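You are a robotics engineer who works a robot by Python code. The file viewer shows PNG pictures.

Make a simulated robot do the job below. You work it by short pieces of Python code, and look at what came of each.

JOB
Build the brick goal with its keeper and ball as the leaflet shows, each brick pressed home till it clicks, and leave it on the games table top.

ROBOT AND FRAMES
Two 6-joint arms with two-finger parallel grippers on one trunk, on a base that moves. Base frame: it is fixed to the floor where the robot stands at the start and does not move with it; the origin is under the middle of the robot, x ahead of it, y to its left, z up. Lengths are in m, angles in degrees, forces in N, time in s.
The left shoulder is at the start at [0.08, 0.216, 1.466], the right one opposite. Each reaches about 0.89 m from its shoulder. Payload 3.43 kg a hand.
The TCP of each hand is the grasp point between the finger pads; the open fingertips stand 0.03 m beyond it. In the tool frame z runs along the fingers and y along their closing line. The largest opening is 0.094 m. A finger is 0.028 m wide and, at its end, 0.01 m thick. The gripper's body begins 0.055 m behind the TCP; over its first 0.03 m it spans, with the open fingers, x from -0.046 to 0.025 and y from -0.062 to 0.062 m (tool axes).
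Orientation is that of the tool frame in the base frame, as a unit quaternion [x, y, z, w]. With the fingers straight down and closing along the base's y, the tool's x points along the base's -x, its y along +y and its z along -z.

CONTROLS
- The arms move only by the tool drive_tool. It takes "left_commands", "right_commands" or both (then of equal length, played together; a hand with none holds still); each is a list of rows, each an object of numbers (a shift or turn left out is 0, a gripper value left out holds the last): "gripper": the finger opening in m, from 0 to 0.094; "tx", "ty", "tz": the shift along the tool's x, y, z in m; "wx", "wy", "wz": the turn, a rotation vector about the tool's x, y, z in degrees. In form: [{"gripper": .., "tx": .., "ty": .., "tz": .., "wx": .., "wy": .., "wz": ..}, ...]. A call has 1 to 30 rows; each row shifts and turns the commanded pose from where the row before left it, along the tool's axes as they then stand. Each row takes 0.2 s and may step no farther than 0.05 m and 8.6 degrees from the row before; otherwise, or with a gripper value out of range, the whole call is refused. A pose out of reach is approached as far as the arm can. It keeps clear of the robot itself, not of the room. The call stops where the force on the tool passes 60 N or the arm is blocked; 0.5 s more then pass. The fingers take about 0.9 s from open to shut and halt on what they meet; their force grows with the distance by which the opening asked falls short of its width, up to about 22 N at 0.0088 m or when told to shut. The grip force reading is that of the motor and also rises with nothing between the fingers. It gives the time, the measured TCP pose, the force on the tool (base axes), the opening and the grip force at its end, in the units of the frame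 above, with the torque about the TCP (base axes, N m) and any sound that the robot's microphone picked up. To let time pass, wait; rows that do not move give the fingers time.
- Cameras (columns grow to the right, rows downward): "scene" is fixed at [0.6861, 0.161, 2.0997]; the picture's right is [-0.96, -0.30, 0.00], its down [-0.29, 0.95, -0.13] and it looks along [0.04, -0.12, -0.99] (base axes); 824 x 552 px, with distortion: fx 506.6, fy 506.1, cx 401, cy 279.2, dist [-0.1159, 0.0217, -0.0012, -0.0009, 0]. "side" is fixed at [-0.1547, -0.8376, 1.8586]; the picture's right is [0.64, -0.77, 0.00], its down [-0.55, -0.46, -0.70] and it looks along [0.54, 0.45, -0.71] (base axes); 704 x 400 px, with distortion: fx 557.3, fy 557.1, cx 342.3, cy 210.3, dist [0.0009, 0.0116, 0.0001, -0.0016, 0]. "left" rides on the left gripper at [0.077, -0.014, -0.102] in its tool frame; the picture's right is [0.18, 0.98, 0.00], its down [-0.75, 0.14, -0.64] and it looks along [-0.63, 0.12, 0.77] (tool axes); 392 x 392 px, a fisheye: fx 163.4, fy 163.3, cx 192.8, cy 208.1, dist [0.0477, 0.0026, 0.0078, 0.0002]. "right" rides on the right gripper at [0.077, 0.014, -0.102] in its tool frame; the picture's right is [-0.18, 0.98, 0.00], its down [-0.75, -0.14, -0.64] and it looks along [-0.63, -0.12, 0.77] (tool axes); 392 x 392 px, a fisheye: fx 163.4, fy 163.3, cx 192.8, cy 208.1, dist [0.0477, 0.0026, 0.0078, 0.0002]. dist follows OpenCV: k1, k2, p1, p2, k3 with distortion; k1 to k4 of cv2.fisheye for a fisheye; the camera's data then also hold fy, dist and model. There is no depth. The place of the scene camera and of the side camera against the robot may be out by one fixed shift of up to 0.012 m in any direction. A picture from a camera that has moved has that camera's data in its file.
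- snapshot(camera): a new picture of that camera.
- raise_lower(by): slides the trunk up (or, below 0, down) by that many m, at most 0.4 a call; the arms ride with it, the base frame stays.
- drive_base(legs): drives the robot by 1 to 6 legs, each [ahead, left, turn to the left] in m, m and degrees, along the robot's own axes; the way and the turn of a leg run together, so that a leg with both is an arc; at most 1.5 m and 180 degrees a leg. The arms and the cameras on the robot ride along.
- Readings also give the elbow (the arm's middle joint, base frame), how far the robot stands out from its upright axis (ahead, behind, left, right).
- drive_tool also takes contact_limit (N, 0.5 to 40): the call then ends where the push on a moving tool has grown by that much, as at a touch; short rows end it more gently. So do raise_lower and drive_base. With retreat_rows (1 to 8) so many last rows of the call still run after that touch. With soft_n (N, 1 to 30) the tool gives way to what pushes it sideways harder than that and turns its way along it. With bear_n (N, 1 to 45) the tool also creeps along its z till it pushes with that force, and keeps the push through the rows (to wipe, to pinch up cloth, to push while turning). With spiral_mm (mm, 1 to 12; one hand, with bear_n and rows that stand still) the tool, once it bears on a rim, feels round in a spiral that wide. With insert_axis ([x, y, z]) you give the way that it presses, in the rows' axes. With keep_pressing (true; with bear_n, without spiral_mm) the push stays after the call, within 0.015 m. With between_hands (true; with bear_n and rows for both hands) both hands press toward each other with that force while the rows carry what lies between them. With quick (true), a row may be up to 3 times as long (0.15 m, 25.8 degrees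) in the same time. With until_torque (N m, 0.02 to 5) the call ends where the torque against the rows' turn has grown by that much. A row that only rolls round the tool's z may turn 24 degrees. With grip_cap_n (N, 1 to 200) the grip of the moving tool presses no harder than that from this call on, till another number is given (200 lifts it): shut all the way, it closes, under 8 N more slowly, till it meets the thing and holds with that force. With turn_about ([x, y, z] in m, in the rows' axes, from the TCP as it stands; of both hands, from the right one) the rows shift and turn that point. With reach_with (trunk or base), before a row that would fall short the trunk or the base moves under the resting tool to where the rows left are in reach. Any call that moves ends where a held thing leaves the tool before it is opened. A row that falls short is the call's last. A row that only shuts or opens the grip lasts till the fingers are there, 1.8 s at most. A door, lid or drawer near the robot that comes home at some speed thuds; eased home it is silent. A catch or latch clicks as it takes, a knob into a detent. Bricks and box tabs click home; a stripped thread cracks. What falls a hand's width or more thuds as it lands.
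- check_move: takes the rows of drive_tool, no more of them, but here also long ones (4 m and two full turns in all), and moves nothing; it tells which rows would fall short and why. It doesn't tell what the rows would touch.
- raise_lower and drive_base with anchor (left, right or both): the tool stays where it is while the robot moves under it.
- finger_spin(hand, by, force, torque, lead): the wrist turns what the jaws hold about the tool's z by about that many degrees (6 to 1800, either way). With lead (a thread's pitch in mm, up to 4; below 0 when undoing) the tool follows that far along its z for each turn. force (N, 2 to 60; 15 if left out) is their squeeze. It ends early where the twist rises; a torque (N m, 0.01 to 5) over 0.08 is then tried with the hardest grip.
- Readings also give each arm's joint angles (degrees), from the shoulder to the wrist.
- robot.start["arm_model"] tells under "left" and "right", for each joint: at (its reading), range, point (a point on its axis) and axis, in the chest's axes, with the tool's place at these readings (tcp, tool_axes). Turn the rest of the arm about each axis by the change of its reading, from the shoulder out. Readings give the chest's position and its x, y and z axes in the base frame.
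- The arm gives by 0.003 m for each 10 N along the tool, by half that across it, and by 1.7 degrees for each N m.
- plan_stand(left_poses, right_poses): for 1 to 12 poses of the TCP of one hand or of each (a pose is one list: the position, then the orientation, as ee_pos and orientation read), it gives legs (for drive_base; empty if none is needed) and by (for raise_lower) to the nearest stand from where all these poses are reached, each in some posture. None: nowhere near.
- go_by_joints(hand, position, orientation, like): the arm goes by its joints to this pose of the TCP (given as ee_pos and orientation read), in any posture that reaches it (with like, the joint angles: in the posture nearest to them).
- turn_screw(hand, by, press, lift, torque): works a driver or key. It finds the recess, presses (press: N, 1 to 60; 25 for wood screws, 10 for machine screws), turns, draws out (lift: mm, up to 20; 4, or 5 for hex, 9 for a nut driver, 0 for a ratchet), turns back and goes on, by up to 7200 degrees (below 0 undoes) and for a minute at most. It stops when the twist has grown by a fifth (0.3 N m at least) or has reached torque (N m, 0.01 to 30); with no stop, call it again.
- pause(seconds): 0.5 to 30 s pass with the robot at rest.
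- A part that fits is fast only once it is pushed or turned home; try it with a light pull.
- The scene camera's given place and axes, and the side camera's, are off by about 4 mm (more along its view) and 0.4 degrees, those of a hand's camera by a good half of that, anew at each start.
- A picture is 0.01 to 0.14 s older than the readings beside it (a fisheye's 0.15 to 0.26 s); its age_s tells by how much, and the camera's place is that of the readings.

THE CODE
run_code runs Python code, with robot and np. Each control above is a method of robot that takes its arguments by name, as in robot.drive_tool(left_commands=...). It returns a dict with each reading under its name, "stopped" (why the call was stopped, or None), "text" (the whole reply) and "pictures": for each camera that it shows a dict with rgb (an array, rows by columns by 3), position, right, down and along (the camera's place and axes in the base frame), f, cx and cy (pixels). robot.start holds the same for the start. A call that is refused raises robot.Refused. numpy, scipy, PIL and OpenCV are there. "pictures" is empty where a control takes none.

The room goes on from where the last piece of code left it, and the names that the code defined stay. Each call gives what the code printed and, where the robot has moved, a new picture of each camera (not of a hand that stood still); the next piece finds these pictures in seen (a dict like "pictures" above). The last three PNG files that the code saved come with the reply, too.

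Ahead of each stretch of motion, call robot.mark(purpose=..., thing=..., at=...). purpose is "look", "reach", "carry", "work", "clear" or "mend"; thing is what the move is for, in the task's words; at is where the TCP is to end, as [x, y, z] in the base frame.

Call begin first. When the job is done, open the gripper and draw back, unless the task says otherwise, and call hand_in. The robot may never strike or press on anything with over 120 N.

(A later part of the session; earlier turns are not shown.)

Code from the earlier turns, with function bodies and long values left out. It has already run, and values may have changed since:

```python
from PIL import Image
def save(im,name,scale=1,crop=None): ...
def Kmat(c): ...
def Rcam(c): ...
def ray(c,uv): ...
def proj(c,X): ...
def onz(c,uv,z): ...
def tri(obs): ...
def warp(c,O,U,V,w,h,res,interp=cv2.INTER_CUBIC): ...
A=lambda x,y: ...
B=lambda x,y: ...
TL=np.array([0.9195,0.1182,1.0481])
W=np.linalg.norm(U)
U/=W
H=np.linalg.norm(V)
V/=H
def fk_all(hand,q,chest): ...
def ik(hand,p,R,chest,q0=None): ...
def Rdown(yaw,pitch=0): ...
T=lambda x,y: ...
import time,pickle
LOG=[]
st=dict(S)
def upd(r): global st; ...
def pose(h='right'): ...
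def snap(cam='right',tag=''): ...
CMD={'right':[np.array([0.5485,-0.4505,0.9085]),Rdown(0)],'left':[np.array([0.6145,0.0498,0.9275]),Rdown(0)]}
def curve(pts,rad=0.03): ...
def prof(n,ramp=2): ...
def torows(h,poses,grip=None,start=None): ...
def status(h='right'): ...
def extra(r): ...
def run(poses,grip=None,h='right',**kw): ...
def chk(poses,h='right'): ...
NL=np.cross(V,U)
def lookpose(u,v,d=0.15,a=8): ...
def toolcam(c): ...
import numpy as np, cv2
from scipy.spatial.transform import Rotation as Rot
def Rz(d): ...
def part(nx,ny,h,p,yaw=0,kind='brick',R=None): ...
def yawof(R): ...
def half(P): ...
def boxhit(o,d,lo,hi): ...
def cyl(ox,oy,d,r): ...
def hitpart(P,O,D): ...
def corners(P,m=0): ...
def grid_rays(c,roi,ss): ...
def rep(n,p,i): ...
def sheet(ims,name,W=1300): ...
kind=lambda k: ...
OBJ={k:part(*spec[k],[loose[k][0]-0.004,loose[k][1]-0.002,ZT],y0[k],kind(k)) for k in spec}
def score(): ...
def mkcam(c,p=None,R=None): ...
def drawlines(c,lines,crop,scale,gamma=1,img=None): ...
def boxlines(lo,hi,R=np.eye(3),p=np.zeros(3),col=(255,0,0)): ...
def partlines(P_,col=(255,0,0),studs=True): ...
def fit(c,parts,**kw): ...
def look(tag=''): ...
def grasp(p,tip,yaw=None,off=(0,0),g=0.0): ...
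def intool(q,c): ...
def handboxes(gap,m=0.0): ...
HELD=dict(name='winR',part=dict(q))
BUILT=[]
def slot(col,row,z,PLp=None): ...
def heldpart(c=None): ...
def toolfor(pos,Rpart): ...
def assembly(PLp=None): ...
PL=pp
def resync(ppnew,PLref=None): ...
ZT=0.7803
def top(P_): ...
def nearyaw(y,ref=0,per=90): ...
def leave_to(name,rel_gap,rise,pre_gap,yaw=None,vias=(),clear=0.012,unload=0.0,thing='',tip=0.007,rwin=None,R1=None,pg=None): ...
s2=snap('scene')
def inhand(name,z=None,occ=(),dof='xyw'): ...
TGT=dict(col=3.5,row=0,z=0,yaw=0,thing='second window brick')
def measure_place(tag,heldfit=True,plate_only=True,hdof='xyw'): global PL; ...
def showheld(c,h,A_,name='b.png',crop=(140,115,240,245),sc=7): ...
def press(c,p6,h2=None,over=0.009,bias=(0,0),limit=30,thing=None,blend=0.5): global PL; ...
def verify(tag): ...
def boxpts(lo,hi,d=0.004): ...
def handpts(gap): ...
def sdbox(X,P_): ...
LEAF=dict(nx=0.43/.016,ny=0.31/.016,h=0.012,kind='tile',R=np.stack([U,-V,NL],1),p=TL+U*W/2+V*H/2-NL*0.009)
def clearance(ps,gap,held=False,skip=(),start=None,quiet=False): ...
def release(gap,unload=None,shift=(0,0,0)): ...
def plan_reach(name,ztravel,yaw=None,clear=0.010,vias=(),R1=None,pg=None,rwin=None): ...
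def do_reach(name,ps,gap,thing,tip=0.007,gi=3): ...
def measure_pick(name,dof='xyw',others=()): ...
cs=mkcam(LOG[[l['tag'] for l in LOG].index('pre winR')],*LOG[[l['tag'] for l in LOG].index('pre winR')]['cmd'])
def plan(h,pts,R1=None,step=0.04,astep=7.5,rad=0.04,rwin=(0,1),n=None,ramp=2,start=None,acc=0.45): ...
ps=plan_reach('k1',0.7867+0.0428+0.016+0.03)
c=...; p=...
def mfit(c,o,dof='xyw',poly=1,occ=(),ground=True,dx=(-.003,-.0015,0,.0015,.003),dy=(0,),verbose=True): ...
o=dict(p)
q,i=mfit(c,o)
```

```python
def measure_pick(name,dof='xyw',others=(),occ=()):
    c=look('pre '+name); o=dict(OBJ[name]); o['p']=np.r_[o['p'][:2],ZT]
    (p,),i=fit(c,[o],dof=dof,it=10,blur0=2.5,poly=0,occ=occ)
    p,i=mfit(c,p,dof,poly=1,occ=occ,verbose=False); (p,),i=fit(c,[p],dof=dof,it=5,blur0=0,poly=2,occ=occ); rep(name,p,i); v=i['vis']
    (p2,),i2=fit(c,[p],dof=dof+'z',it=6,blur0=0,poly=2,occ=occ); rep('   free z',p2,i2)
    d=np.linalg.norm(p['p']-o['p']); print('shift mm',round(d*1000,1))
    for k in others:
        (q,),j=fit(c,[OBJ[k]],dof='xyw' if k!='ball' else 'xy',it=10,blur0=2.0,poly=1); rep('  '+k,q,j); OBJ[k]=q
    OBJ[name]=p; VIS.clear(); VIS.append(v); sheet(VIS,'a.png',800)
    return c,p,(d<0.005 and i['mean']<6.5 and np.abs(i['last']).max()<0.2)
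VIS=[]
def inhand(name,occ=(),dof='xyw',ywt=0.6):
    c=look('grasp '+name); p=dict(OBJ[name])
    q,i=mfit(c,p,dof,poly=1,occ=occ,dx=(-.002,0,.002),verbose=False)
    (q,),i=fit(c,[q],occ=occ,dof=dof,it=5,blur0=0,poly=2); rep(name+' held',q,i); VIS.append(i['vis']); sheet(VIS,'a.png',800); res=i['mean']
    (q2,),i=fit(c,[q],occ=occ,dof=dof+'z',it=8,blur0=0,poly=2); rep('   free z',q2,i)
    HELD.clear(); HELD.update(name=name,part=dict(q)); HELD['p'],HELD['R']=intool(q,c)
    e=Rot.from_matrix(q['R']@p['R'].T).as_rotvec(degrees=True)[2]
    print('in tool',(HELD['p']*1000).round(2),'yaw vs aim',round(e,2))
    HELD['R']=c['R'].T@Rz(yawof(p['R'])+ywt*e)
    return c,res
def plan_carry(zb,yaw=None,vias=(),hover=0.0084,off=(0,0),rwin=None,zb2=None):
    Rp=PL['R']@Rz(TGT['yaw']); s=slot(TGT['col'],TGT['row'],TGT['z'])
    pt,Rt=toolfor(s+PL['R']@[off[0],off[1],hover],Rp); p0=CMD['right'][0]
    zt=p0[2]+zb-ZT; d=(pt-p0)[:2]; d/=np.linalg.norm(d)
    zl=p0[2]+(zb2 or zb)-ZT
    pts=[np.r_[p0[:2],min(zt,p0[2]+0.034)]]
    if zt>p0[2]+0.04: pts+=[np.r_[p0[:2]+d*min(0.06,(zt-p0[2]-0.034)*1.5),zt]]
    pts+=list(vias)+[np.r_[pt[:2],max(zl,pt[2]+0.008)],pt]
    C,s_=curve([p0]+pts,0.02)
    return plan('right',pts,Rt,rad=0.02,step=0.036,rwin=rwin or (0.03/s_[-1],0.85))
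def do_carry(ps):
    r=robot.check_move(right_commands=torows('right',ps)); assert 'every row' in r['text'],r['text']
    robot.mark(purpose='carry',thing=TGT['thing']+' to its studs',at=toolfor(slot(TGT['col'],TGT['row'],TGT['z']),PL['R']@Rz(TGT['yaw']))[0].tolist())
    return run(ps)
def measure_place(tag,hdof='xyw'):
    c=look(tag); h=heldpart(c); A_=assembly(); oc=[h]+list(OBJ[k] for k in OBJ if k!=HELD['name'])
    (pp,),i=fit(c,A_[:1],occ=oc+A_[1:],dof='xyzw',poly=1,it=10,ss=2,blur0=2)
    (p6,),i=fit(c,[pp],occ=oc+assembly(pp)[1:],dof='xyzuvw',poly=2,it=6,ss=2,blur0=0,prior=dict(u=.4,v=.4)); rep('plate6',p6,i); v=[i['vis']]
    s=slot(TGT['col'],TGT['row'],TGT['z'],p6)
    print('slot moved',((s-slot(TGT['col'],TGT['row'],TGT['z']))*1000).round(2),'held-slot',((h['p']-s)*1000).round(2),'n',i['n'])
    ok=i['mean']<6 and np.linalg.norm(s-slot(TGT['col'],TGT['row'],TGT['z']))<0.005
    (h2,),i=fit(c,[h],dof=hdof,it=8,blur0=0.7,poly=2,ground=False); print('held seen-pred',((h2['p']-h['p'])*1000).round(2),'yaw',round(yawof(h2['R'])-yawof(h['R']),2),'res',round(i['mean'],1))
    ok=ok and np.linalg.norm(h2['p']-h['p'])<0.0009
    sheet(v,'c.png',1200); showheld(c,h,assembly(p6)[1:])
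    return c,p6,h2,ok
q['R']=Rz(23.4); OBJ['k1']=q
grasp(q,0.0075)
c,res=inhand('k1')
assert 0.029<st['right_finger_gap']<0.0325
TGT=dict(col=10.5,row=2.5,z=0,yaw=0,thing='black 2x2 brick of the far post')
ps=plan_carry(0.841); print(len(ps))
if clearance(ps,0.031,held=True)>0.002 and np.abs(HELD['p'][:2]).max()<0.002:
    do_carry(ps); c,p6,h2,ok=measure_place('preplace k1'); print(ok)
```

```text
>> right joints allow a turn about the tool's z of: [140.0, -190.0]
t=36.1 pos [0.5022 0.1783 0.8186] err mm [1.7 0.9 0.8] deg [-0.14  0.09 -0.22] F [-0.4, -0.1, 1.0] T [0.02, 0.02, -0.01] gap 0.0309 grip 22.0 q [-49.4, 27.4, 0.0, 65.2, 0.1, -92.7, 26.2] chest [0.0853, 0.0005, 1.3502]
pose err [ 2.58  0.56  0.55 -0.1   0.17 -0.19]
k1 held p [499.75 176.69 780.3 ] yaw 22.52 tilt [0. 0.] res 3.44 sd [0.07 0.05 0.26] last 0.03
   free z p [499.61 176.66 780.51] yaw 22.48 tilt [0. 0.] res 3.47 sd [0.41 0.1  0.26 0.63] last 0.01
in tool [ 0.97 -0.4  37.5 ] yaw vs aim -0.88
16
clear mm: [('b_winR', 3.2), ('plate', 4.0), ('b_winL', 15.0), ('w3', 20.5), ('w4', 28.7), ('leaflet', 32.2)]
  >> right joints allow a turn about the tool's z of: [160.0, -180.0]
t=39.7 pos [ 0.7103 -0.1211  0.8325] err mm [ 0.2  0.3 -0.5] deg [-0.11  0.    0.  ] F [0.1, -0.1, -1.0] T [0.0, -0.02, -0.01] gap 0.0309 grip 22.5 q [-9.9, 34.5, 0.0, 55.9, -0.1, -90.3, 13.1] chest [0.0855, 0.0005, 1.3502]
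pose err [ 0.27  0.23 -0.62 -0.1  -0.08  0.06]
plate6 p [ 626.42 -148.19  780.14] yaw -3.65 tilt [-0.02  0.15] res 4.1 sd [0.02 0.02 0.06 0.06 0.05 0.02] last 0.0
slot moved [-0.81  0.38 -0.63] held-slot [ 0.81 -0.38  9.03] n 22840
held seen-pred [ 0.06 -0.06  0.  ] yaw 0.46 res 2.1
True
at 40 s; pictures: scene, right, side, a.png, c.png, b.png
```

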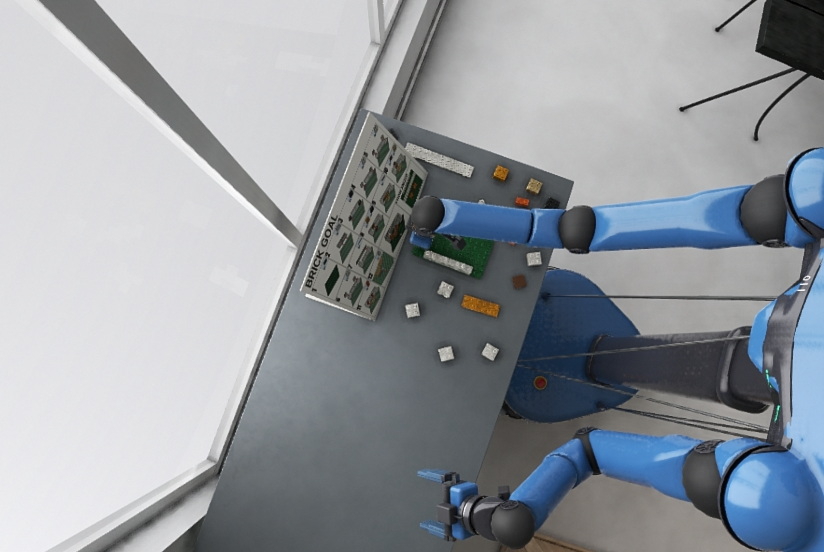

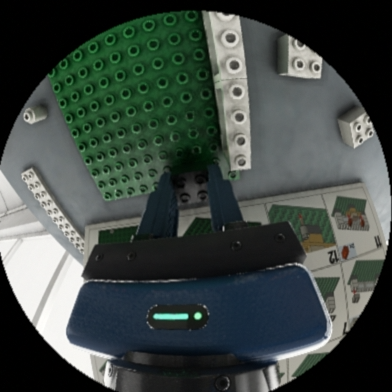

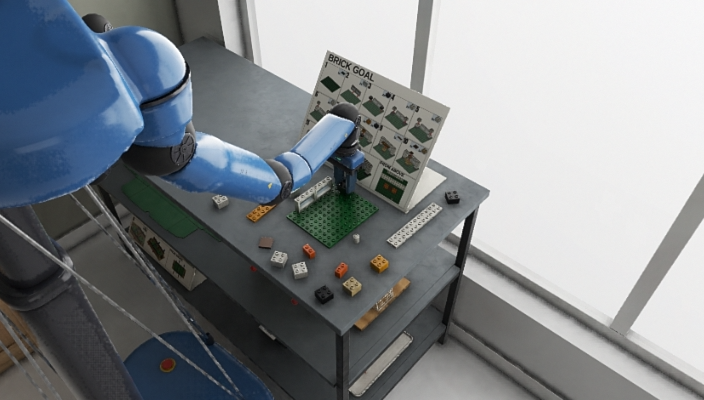

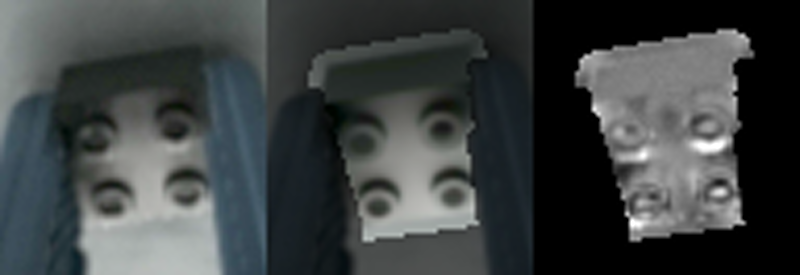

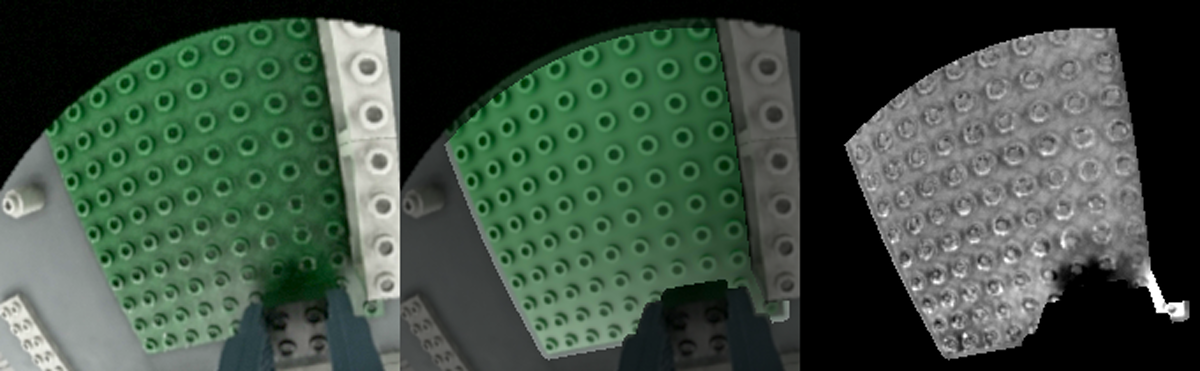

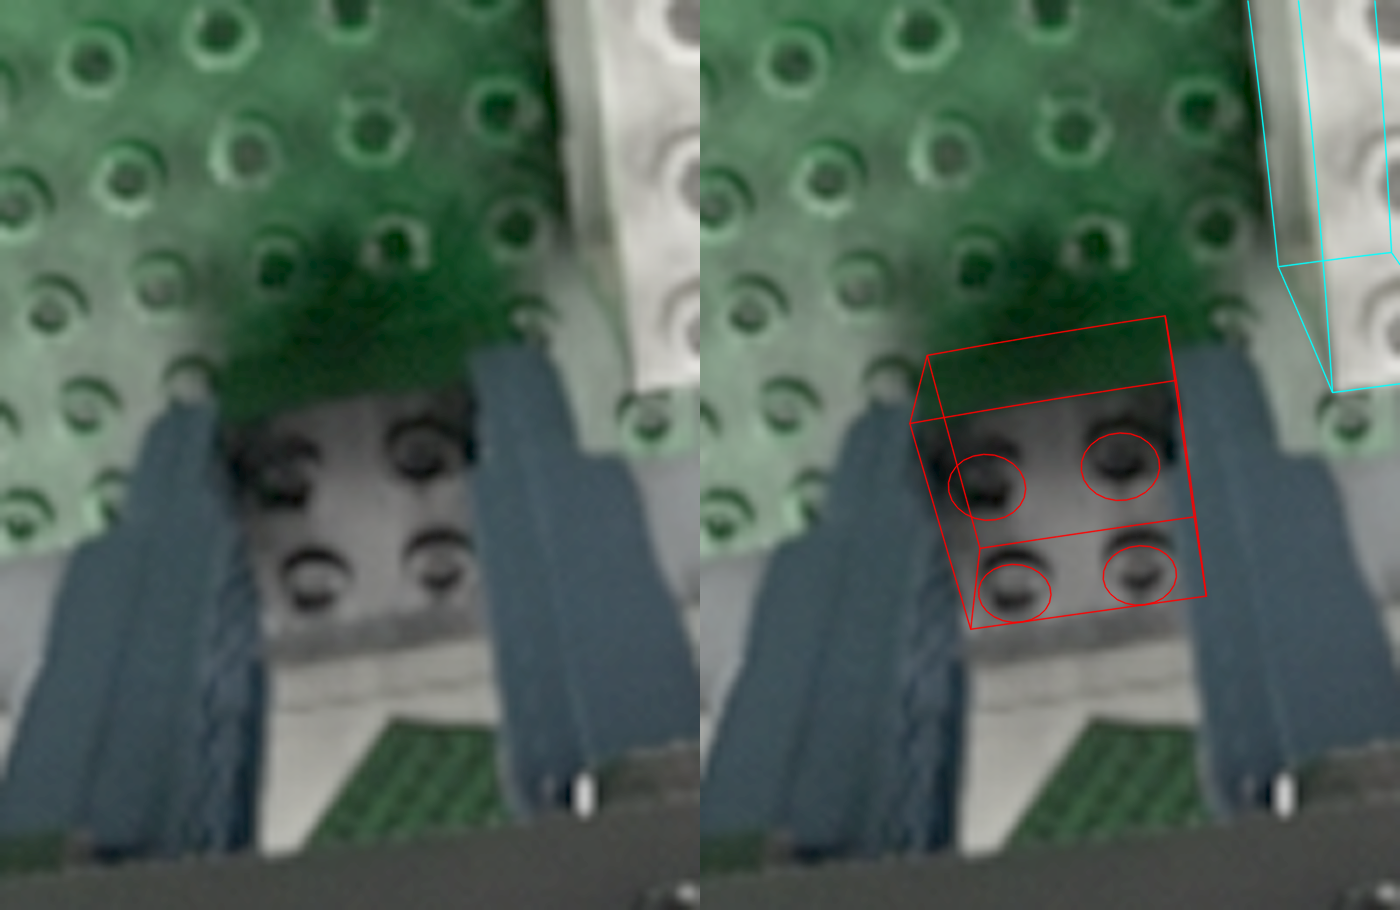

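```python
def clicked(r): return 'click' in r['text']
def seat_and_next(c,p6,h2,rel,nxt,ztravel,gap,thing,yaw=None,over=0.009,vias=(),others=(),bias=(0.0002,0),tip=0.0075,clear=0.010):
    r=press(c,p6,h2,bias=bias,over=over)
    verify('pressed '+HELD['name'])
    assert clicked(r) and not r['stopped'],'no click'
    release(rel)
    ps=plan_reach(nxt,ztravel,yaw=yaw,vias=vias,clear=clear); print(len(ps))
    assert clearance(ps,rel)>0.0009
    k=next(i for i,(p,_) in enumerate(ps) if p[2]>ztravel-0.004)
    do_reach(nxt,ps,gap,thing,gi=k+2,tip=tip)
    return measure_pick(nxt,others=others)
c,p,ok=seat_and_next(c,p6,h2,0.038,'k2',0.862,0.046,'black 2x2 brick for the near post',others=['w6']); print(ok)
```

```text
corr mm [-0.64  0.4  -9.03] deg [0.   0.   0.08]
  >> right joints allow a turn about the tool's z of: [160.0, -180.0] | heard: click
t=41.5 pos [ 0.71   -0.121   0.8231] err mm [ 0.5 -0.   8.1] deg [-0.23 -0.11 -0.08] F [-5.2, -2.2, 18.7] T [-0.06, 0.15, -0.03] gap 0.0308 grip 22.1 q [-10.0, 35.3, 0.0, 52.6, -0.2, -88.0, 13.2] chest [0.0827, 0.0005, 1.3499]
grip-slot [0.02 0.05 0.37] seen-slot [-0.95  0.3   1.96] yaw 0.17
  >> right joints allow a turn about the tool's z of: [160.0, -180.0]
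t=42.4 pos [ 0.7101 -0.121   0.8229] err mm [ 0.6 -0.  -0.6] deg [ 0.23 -0.01 -0.2 ] F [0.6, 0.2, -0.7] T [-0.01, 0.01, 0.01] gap 0.0378 grip 0.1 q [-9.8, 34.7, 0.0, 53.8, 0.3, -88.6, 13.1] chest [0.0859, -0.0002, 1.3505]
15
clear mm: [('b_k1', 2.5), ('b_winR', 2.9), ('plate', 3.6), ('k2', 10.5), ('g2', 23.1), ('tan', 24.3)]
  >> right joints allow a turn about the tool's z of: [180.0, -160.0]
t=45.9 pos [ 0.4075 -0.3093  0.8436] err mm [-0.7  1.  -0.3] deg [-0.14 -0.22  0.26] F [-0.4, -0.2, 0.9] T [0.05, -0.01, 0.01] gap 0.0456 grip 0.0 q [21.1, -14.6, 0.0, 121.7, 0.0, -107.0, -9.1] chest [0.0861, -0.0003, 1.3506]
pose err [-1.33  0.34 -0.4  -0.15 -0.19  0.24]
k2 p [ 408.58 -309.94  780.3 ] yaw -13.05 tilt [0. 0.] res 2.76 sd [0.08 0.06 0.28] last 0.02
   free z p [ 408.28 -309.8   780.92] yaw -13.13 tilt [0. 0.] res 2.76 sd [0.35 0.17 0.28 0.72] last 0.03
shift mm 0.5
  w6 p [ 424.38 -218.62  780.3 ] yaw -33.53 tilt [0. 0.] res 3.68 sd [0.04 0.03 0.14] last 0.0
True
at 46 s; pictures: scene, right, side, b.png, a.png
```

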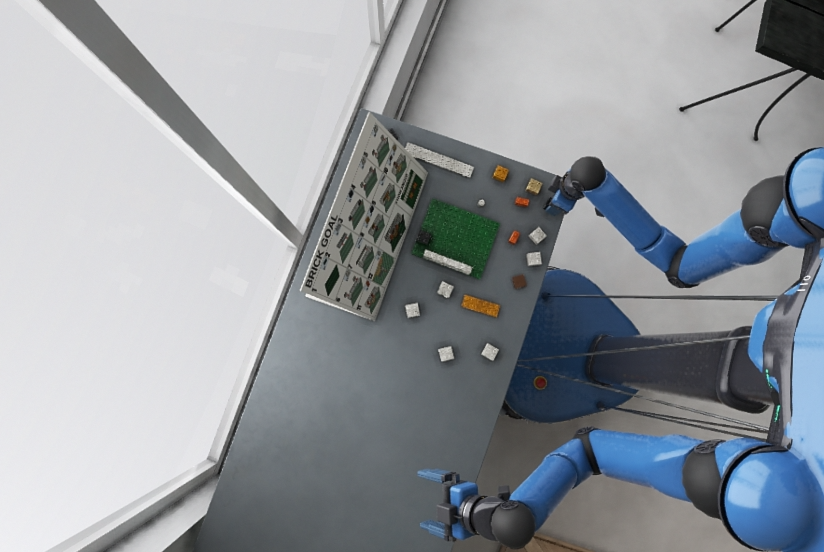

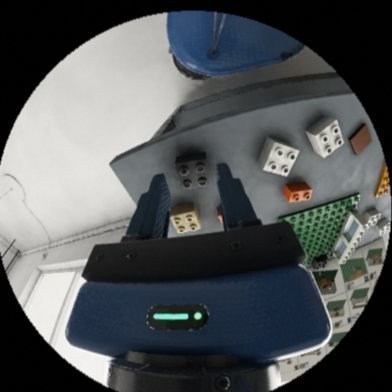

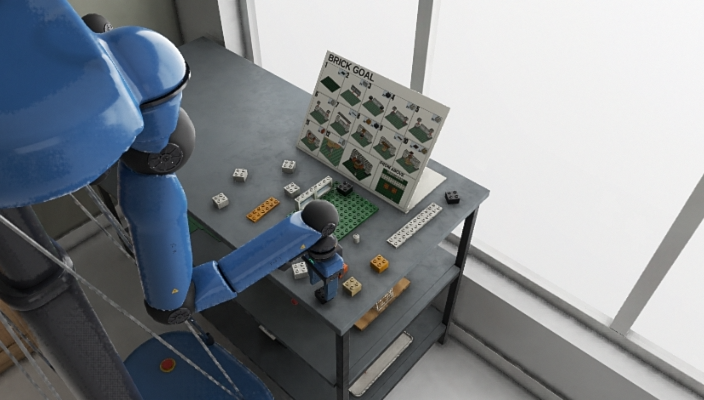

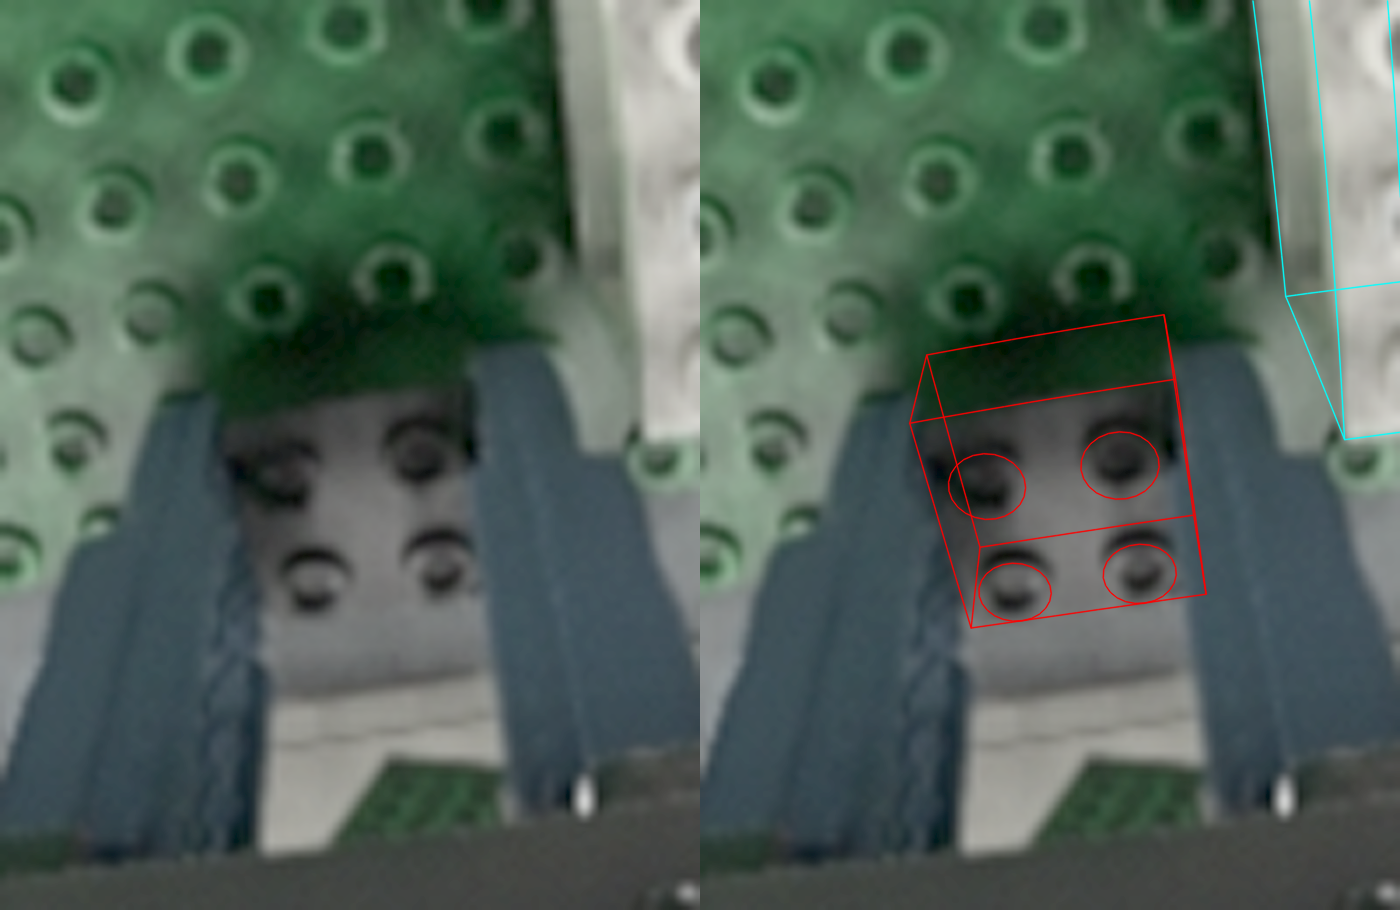

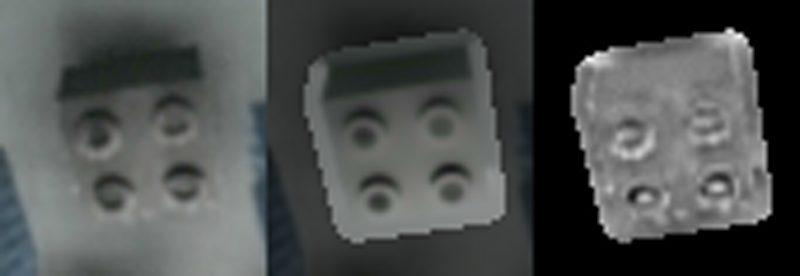

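```python
def pick_and_carry(name,tgt,zb,tip=0.0075,gaps=(0.029,0.0325),vias=(),minclear=0.0015,zb2=None,dof='xyw',hover=0.0084):
    global TGT
    grasp(OBJ[name],tip)
    c,res=inhand(name,dof=dof)
    assert gaps[0]<st['right_finger_gap']<gaps[1],'gap'
    assert np.abs(HELD['p'][:2]).max()<0.0025 and res<6.5,'in hand'
    TGT=tgt
    ps=plan_carry(zb,vias=vias,zb2=zb2,hover=hover); print(len(ps))
    assert clearance(ps,st['right_finger_gap'],held=True)>minclear,'clearance'
    do_carry(ps); return measure_place('preplace '+name,hdof=dof)
c,p6,h2,ok=pick_and_carry('k2',dict(col=0.5,row=2.5,z=0,yaw=0,thing='black 2x2 brick of the near post'),0.817); print(ok)
```

```text
>> right joints allow a turn about the tool's z of: [180.0, -160.0]
t=47.6 pos [ 0.4078 -0.3099  0.8177] err mm [-0.8  0.  -0.1] deg [-0.13 -0.1   0.08] F [0.1, 0.4, 0.8] T [-0.02, 0.01, 0.0] gap 0.0305 grip 21.9 q [21.0, -15.0, 0.0, 117.3, -0.1, -102.3, -8.1] chest [0.0859, -0.0002, 1.3506]
pose err [-0.46  0.34 -0.1  -0.12 -0.08  0.1 ]
k2 held p [ 409.1  -310.46  780.3 ] yaw -13.7 tilt [0. 0.] res 2.4 sd [0.06 0.05 0.25] last 0.03
   free z p [ 407.99 -309.98  782.06] yaw -13.77 tilt [0. 0.] res 2.37 sd [0.36 0.17 0.25 0.58] last 0.01
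in tool [-0.62 -0.39 37.5 ] yaw vs aim -0.65
11
clear mm: [('b_winL', 3.4), ('plate', 4.0), ('w6', 11.0), ('g1', 11.5), ('g2', 20.7), ('tan', 26.8)]
  >> right joints allow a turn about the tool's z of: [150.0, -190.0]
t=50.3 pos [ 0.5475 -0.1125  0.8326] err mm [-0.5 -1.8  0.2] deg [-0.   -0.11 -0.17] F [0.1, 0.6, -0.2] T [0.04, 0.0, 0.0] gap 0.0305 grip 21.9 q [-15.3, 6.7, 0.0, 97.7, -0.1, -104.2, 18.6] chest [0.0861, -0.0002, 1.3506]
pose err [-0.66 -1.37  0.26  0.04 -0.15 -0.12]
plate6 p [ 629.22 -147.25  779.91] yaw -3.57 tilt [0.03 0.45] res 4.04 sd [0.1  0.13 0.2  0.13 0.14 0.08] last 0.0
slot moved [ 2.75  0.86 -0.42] held-slot [-2.75 -0.86  8.82] n 4468
held seen-pred [-0.   -0.04  0.  ] yaw 0.19 res 2.5
True
at 50 s; pictures: scene, right, side, a.png, c.png, b.png
```

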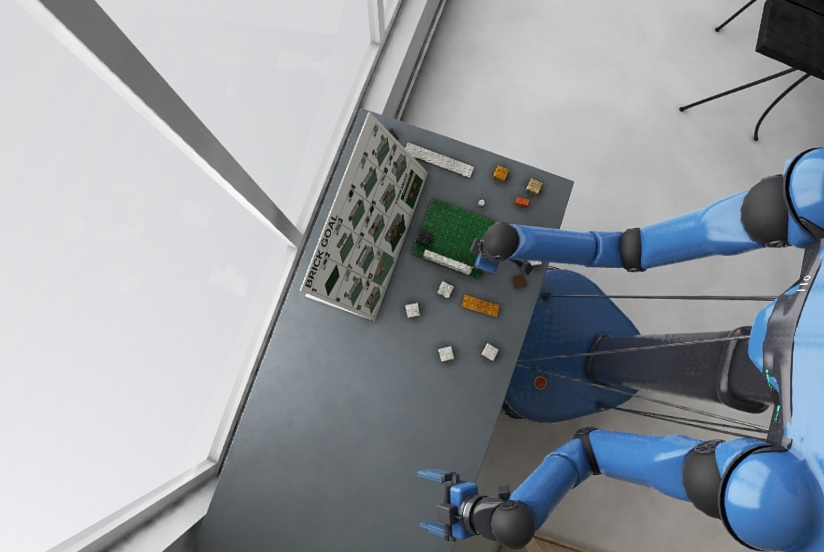

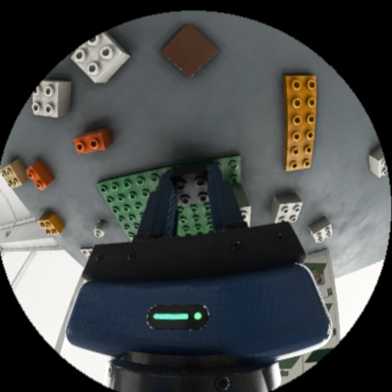

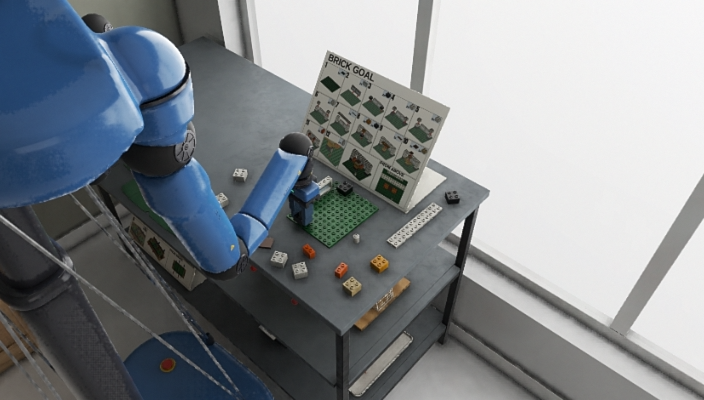

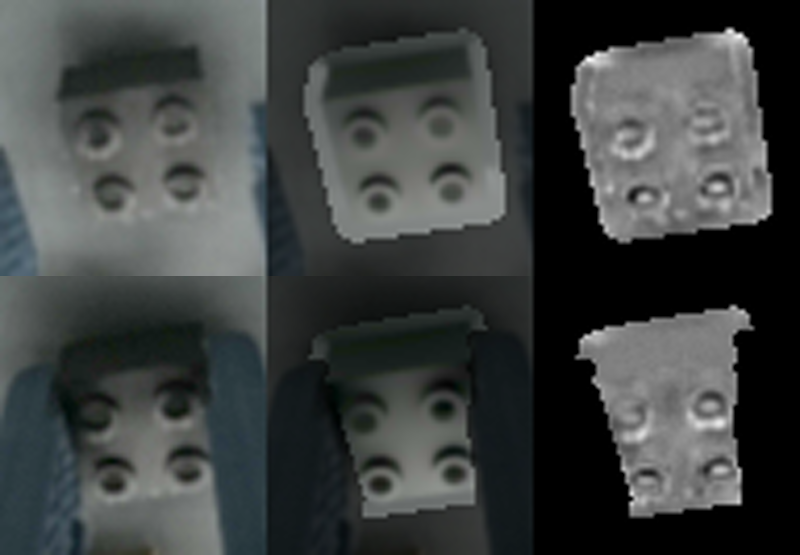

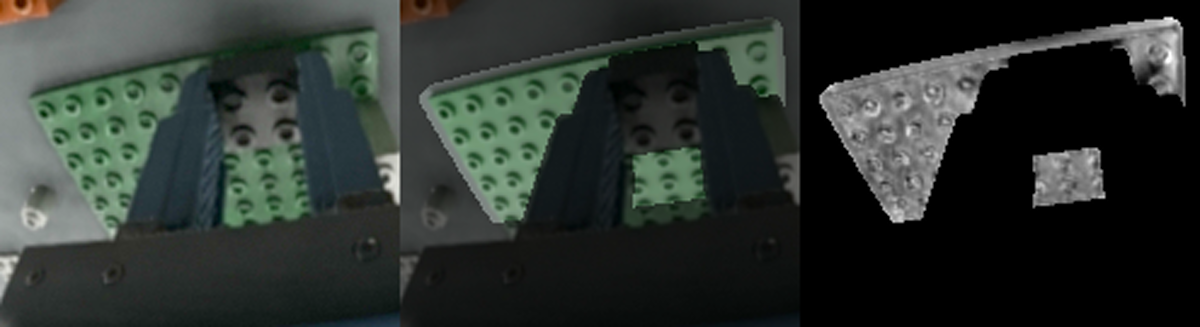

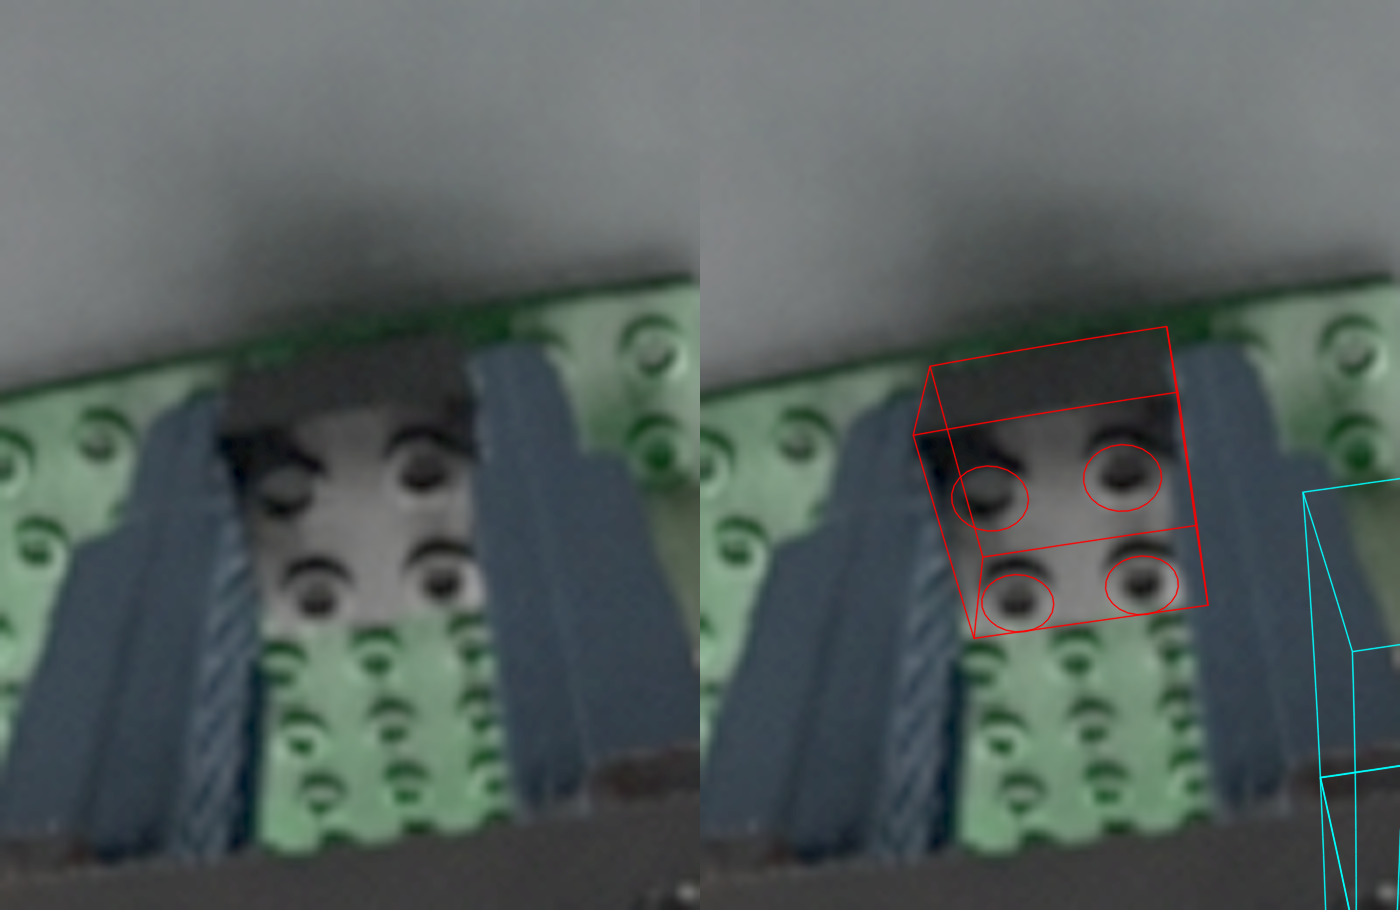

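```python
def grasp(p,tip,yaw=None,off=(0,0),g=0.0,name=None,minclear=0.002):
    yaw=yawof(p['R']) if yaw is None else yaw
    R=Rdown(yaw); tgt=p['p']+[0,0,tip+0.03]+R@[off[0],off[1],0]
    p0=CMD['right'][0]; via=np.r_[tgt[:2],p0[2]-0.007]
    ps=plan('right',[via,tgt],R,step=0.016,rad=0.006,rwin=(0,0.4)); n=len(ps)
    assert clearance(ps,st['right_finger_gap'])>minclear,'grasp clearance'
    return run(ps+[ps[-1]],grip={n:g})
for k in ['tile','w5','g1','arms','w2']:
    (q,),j=fit(c,[OBJ[k]],dof='xyw',it=12,blur0=2.5,poly=1); rep('  '+k,q,j)
    if j['mean']<6: OBJ[k]=q
c,p,ok=seat_and_next(c,p6,h2,0.038,'w6',0.858,0.046,'white 2x2 brick for the near post'); print(ok)
```

```text
tile p [437.81 -86.07 780.3 ] yaw 32.11 tilt [0. 0.] res 1.42 sd [0.06 0.06 0.24] last 0.01
  w5 p [ 417.08 -154.03  780.3 ] yaw 23.25 tilt [0. 0.] res 3.35 sd [0.03 0.03 0.11] last 0.0
  g1 p [ 482.84 -193.39  780.3 ] yaw 79.02 tilt [0. 0.] res 2.45 sd [0.06 0.07 0.26] last 0.0
  arms p [517.09   5.17 780.3 ] yaw -0.0 tilt [0. 0.] res 3.83 sd [0.03 0.03 0.06] last 0.0
  w2 p [616.8  -7.2 780.3] yaw -7.52 tilt [0. 0.] res 2.68 sd [0.08 0.09 0.31] last 0.01
corr mm [ 2.95  0.86 -8.82] deg [0.   0.   0.09]
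  >> right joints allow a turn about the tool's z of: [150.0, -190.0]
t=52.0 pos [ 0.5514 -0.1094  0.8255] err mm [ 0.4  0.5 10.9] deg [-0.24 -0.45 -0.37] F [-2.6, -4.6, 27.3] T [-0.17, 0.16, -0.01] gap 0.0306 grip 21.9 q [-15.5, 7.4, 0.0, 95.3, -0.3, -102.4, 18.9] chest [0.0808, -0.0003, 1.351]
grip-slot [1.68 0.96 2.6 ] seen-slot [1.65 0.98 4.35] yaw 0.02
Traceback (most recent call last):
  File "code35", line 12, in <module>
    c,p,ok=seat_and_next(c,p6,h2,0.038,'w6',0.858,0.046,'white 2x2 brick for the near post'); print(ok)
           ~~~~~~~~~~~~~^^^^^^^^^^^^^^^^^^^^^^^^^^^^^^^^^^^^^^^^^^^^^^^^^^^^^^^^^^^^^^^^^^^^
  File "code33", line 6, in seat_and_next
    assert clicked(r) and not r['stopped'],'no click'
           ^^^^^^^^^^^^^^^^^^^^^^^^^^^^^^^
AssertionError: no click
at 52 s; pictures: scene, right, side, b.png
```

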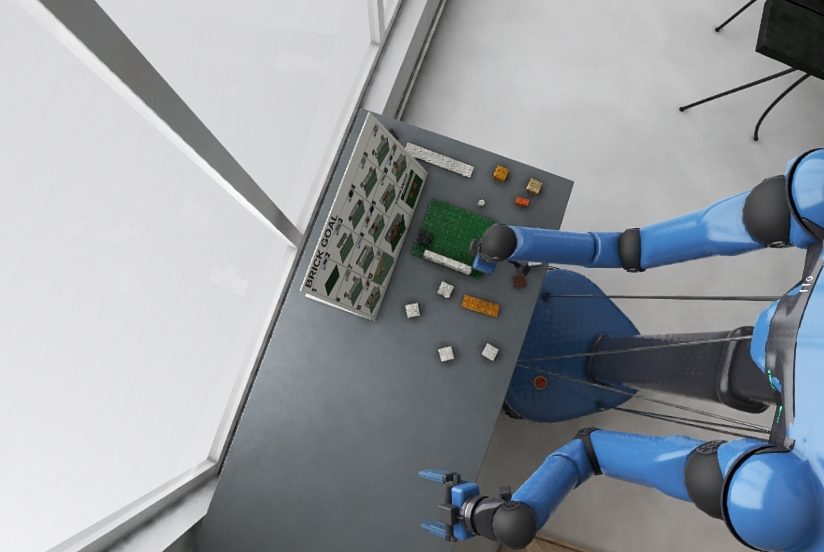

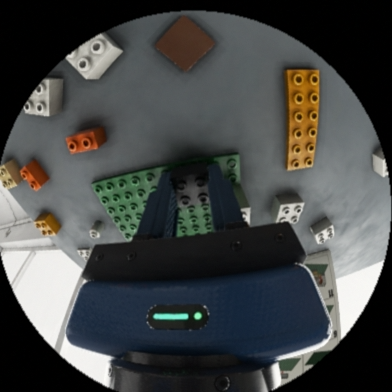

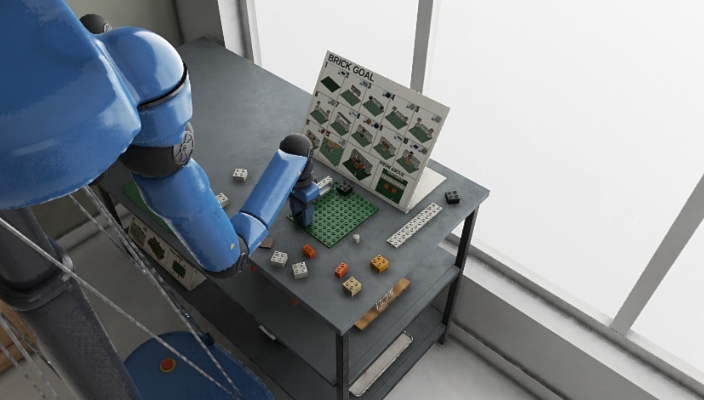

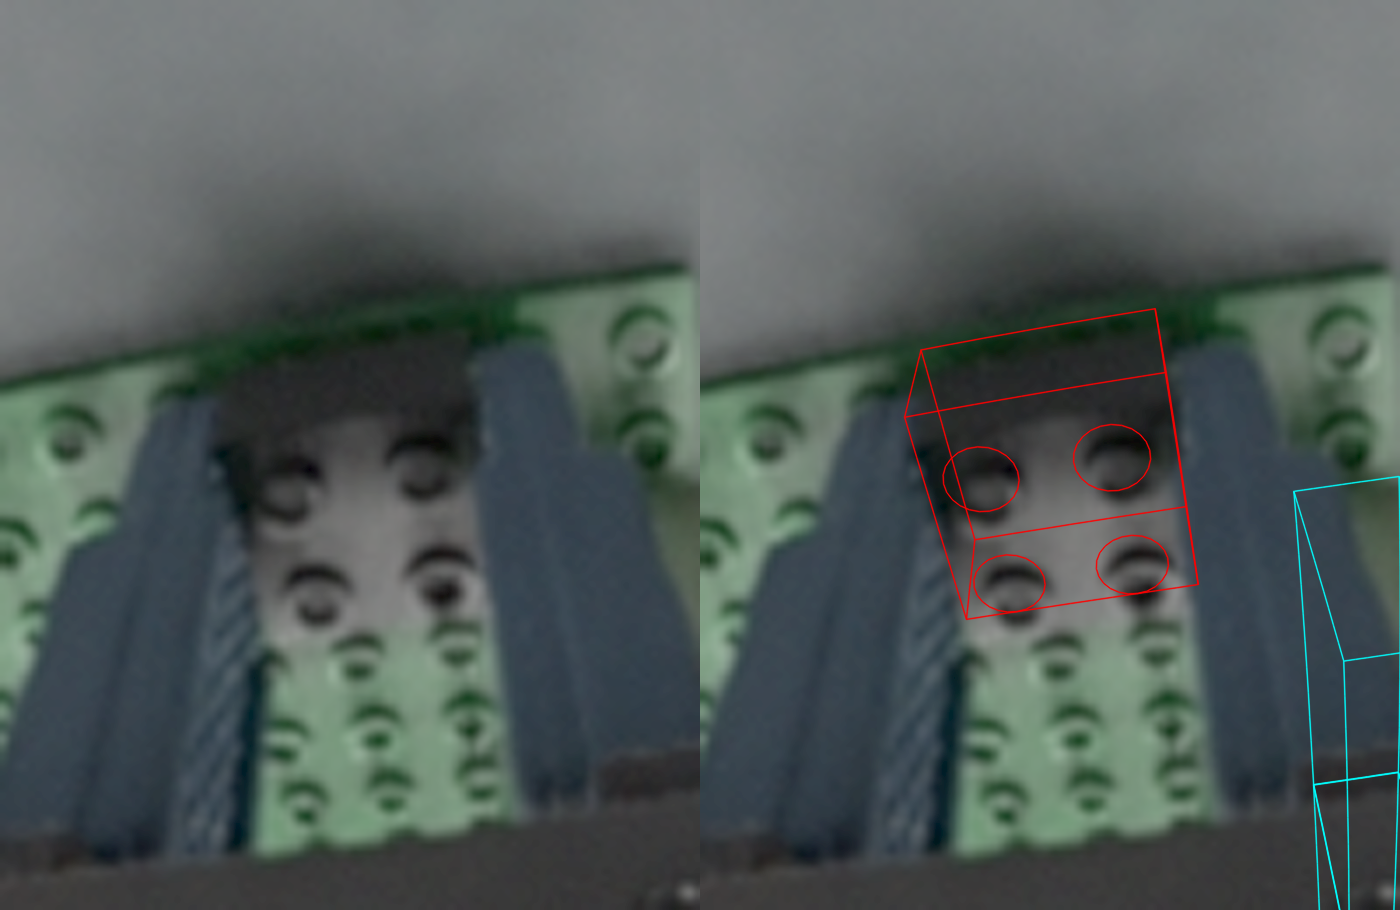

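```python
p0,R0=CMD['right']; zs=TGT['seat'][2]
robot.mark(purpose='mend',thing='black brick of the near post: lift off the stud tops and re-aim',at=[p0[0]-0.0012,p0[1]-0.0008,zs+0.0048])
r=run([(np.r_[p0[:2],zs],R0),(np.r_[p0[:2],zs+0.0048],R0),(np.array([p0[0]-0.0012,p0[1]-0.0008,zs+0.0048]),R0)])
cs_=[look('mend0')]; time.sleep(0.6); cs_.append(look('mend1')); time.sleep(1.5); cs_.append(look('mend2'))
for c in cs_:
    h=heldpart(c); A_=assembly()
    (p6,),i=fit(c,A_[:1],occ=[h]+A_[1:],dof='xyzuvw',poly=2,it=10,ss=2,blur0=1.5,prior=dict(u=.4,v=.4))
    s=slot(0.5,2.5,0,p6); print('age',c['age_s'],'grip-slot',((h['p']-s)*1000).round(2),np.degrees(p6['R'][:2,2]).round(2),round(yawof(p6['R']),2))
    (h3,),i=fit(c,[h],dof='xyzw',it=10,blur0=1,poly=2,ground=False); print('   seen-pred',((h3['p']-h['p'])*1000).round(2),i['sd'].round(2),round(i['rms'],2))
    (h4,),i=fit(c,[h],dof='yzw',it=10,blur0=1,poly=2,ground=False); print('   seen-pred',((h4['p']-h['p'])*1000).round(2),round(i['rms'],2))
    (h5,),i=fit(c,[h4],dof='xyzvw',it=10,blur0=0,poly=2,ground=False); print('   seen-pred',((h5['p']-h['p'])*1000).round(2),np.degrees(h5['R'][:2,2]).round(2),i['sd'].round(2),round(i['rms'],2))
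showheld(c,h4,[])
```

```text
>> right joints allow a turn about the tool's z of: [150.0, -190.0]
t=53.1 pos [ 0.5507 -0.1103  0.8281] err mm [ 0.9  0.4 -0.3] deg [-0.   -0.11 -0.26] F [0.8, -0.5, -0.8] T [-0.02, 0.02, 0.01] gap 0.0304 grip 22.0 q [-15.3, 7.1, 0.0, 96.4, -0.1, -103.4, 18.7] chest [0.0849, 0.0003, 1.3515]
pose err [ 1.1   0.23 -0.32  0.01 -0.15 -0.23]
pose err [ 1.1   0.23 -0.32  0.01 -0.15 -0.23]
pose err [ 1.1   0.23 -0.32  0.01 -0.15 -0.23]
age 0.187 grip-slot [0.27 1.3  4.97] [0.29 0.56] -3.61
   seen-pred [-0.71  0.18  2.81] [0.47 0.13 0.69 0.28] 4.67
   seen-pred [0.   0.01 1.76] 4.69
   seen-pred [ 0.88 -0.03  1.51] [-1.9  0. ] [0.83 0.14 0.8  1.06 0.29] 4.83
age 0.187 grip-slot [0.29 1.28 4.95] [0.29 0.57] -3.61
   seen-pred [-0.74  0.2   2.87] [0.48 0.13 0.7  0.28] 4.31
   seen-pred [0.   0.02 1.77] 4.32
   seen-pred [ 0.9  -0.01  1.5 ] [-1.9  0. ] [0.83 0.14 0.81 1.06 0.29] 4.46
age 0.187 grip-slot [0.27 1.31 4.98] [0.27 0.54] -3.6
   seen-pred [-0.74  0.2   2.85] [0.47 0.13 0.69 0.28] 4.47
   seen-pred [0.   0.02 1.77] 4.49
   seen-pred [ 1.13 -0.05  1.35] [-2.28  0.  ] [0.82 0.14 0.8  1.05 0.29] 4.65
at 53 s; pictures: scene, side, b.png
```

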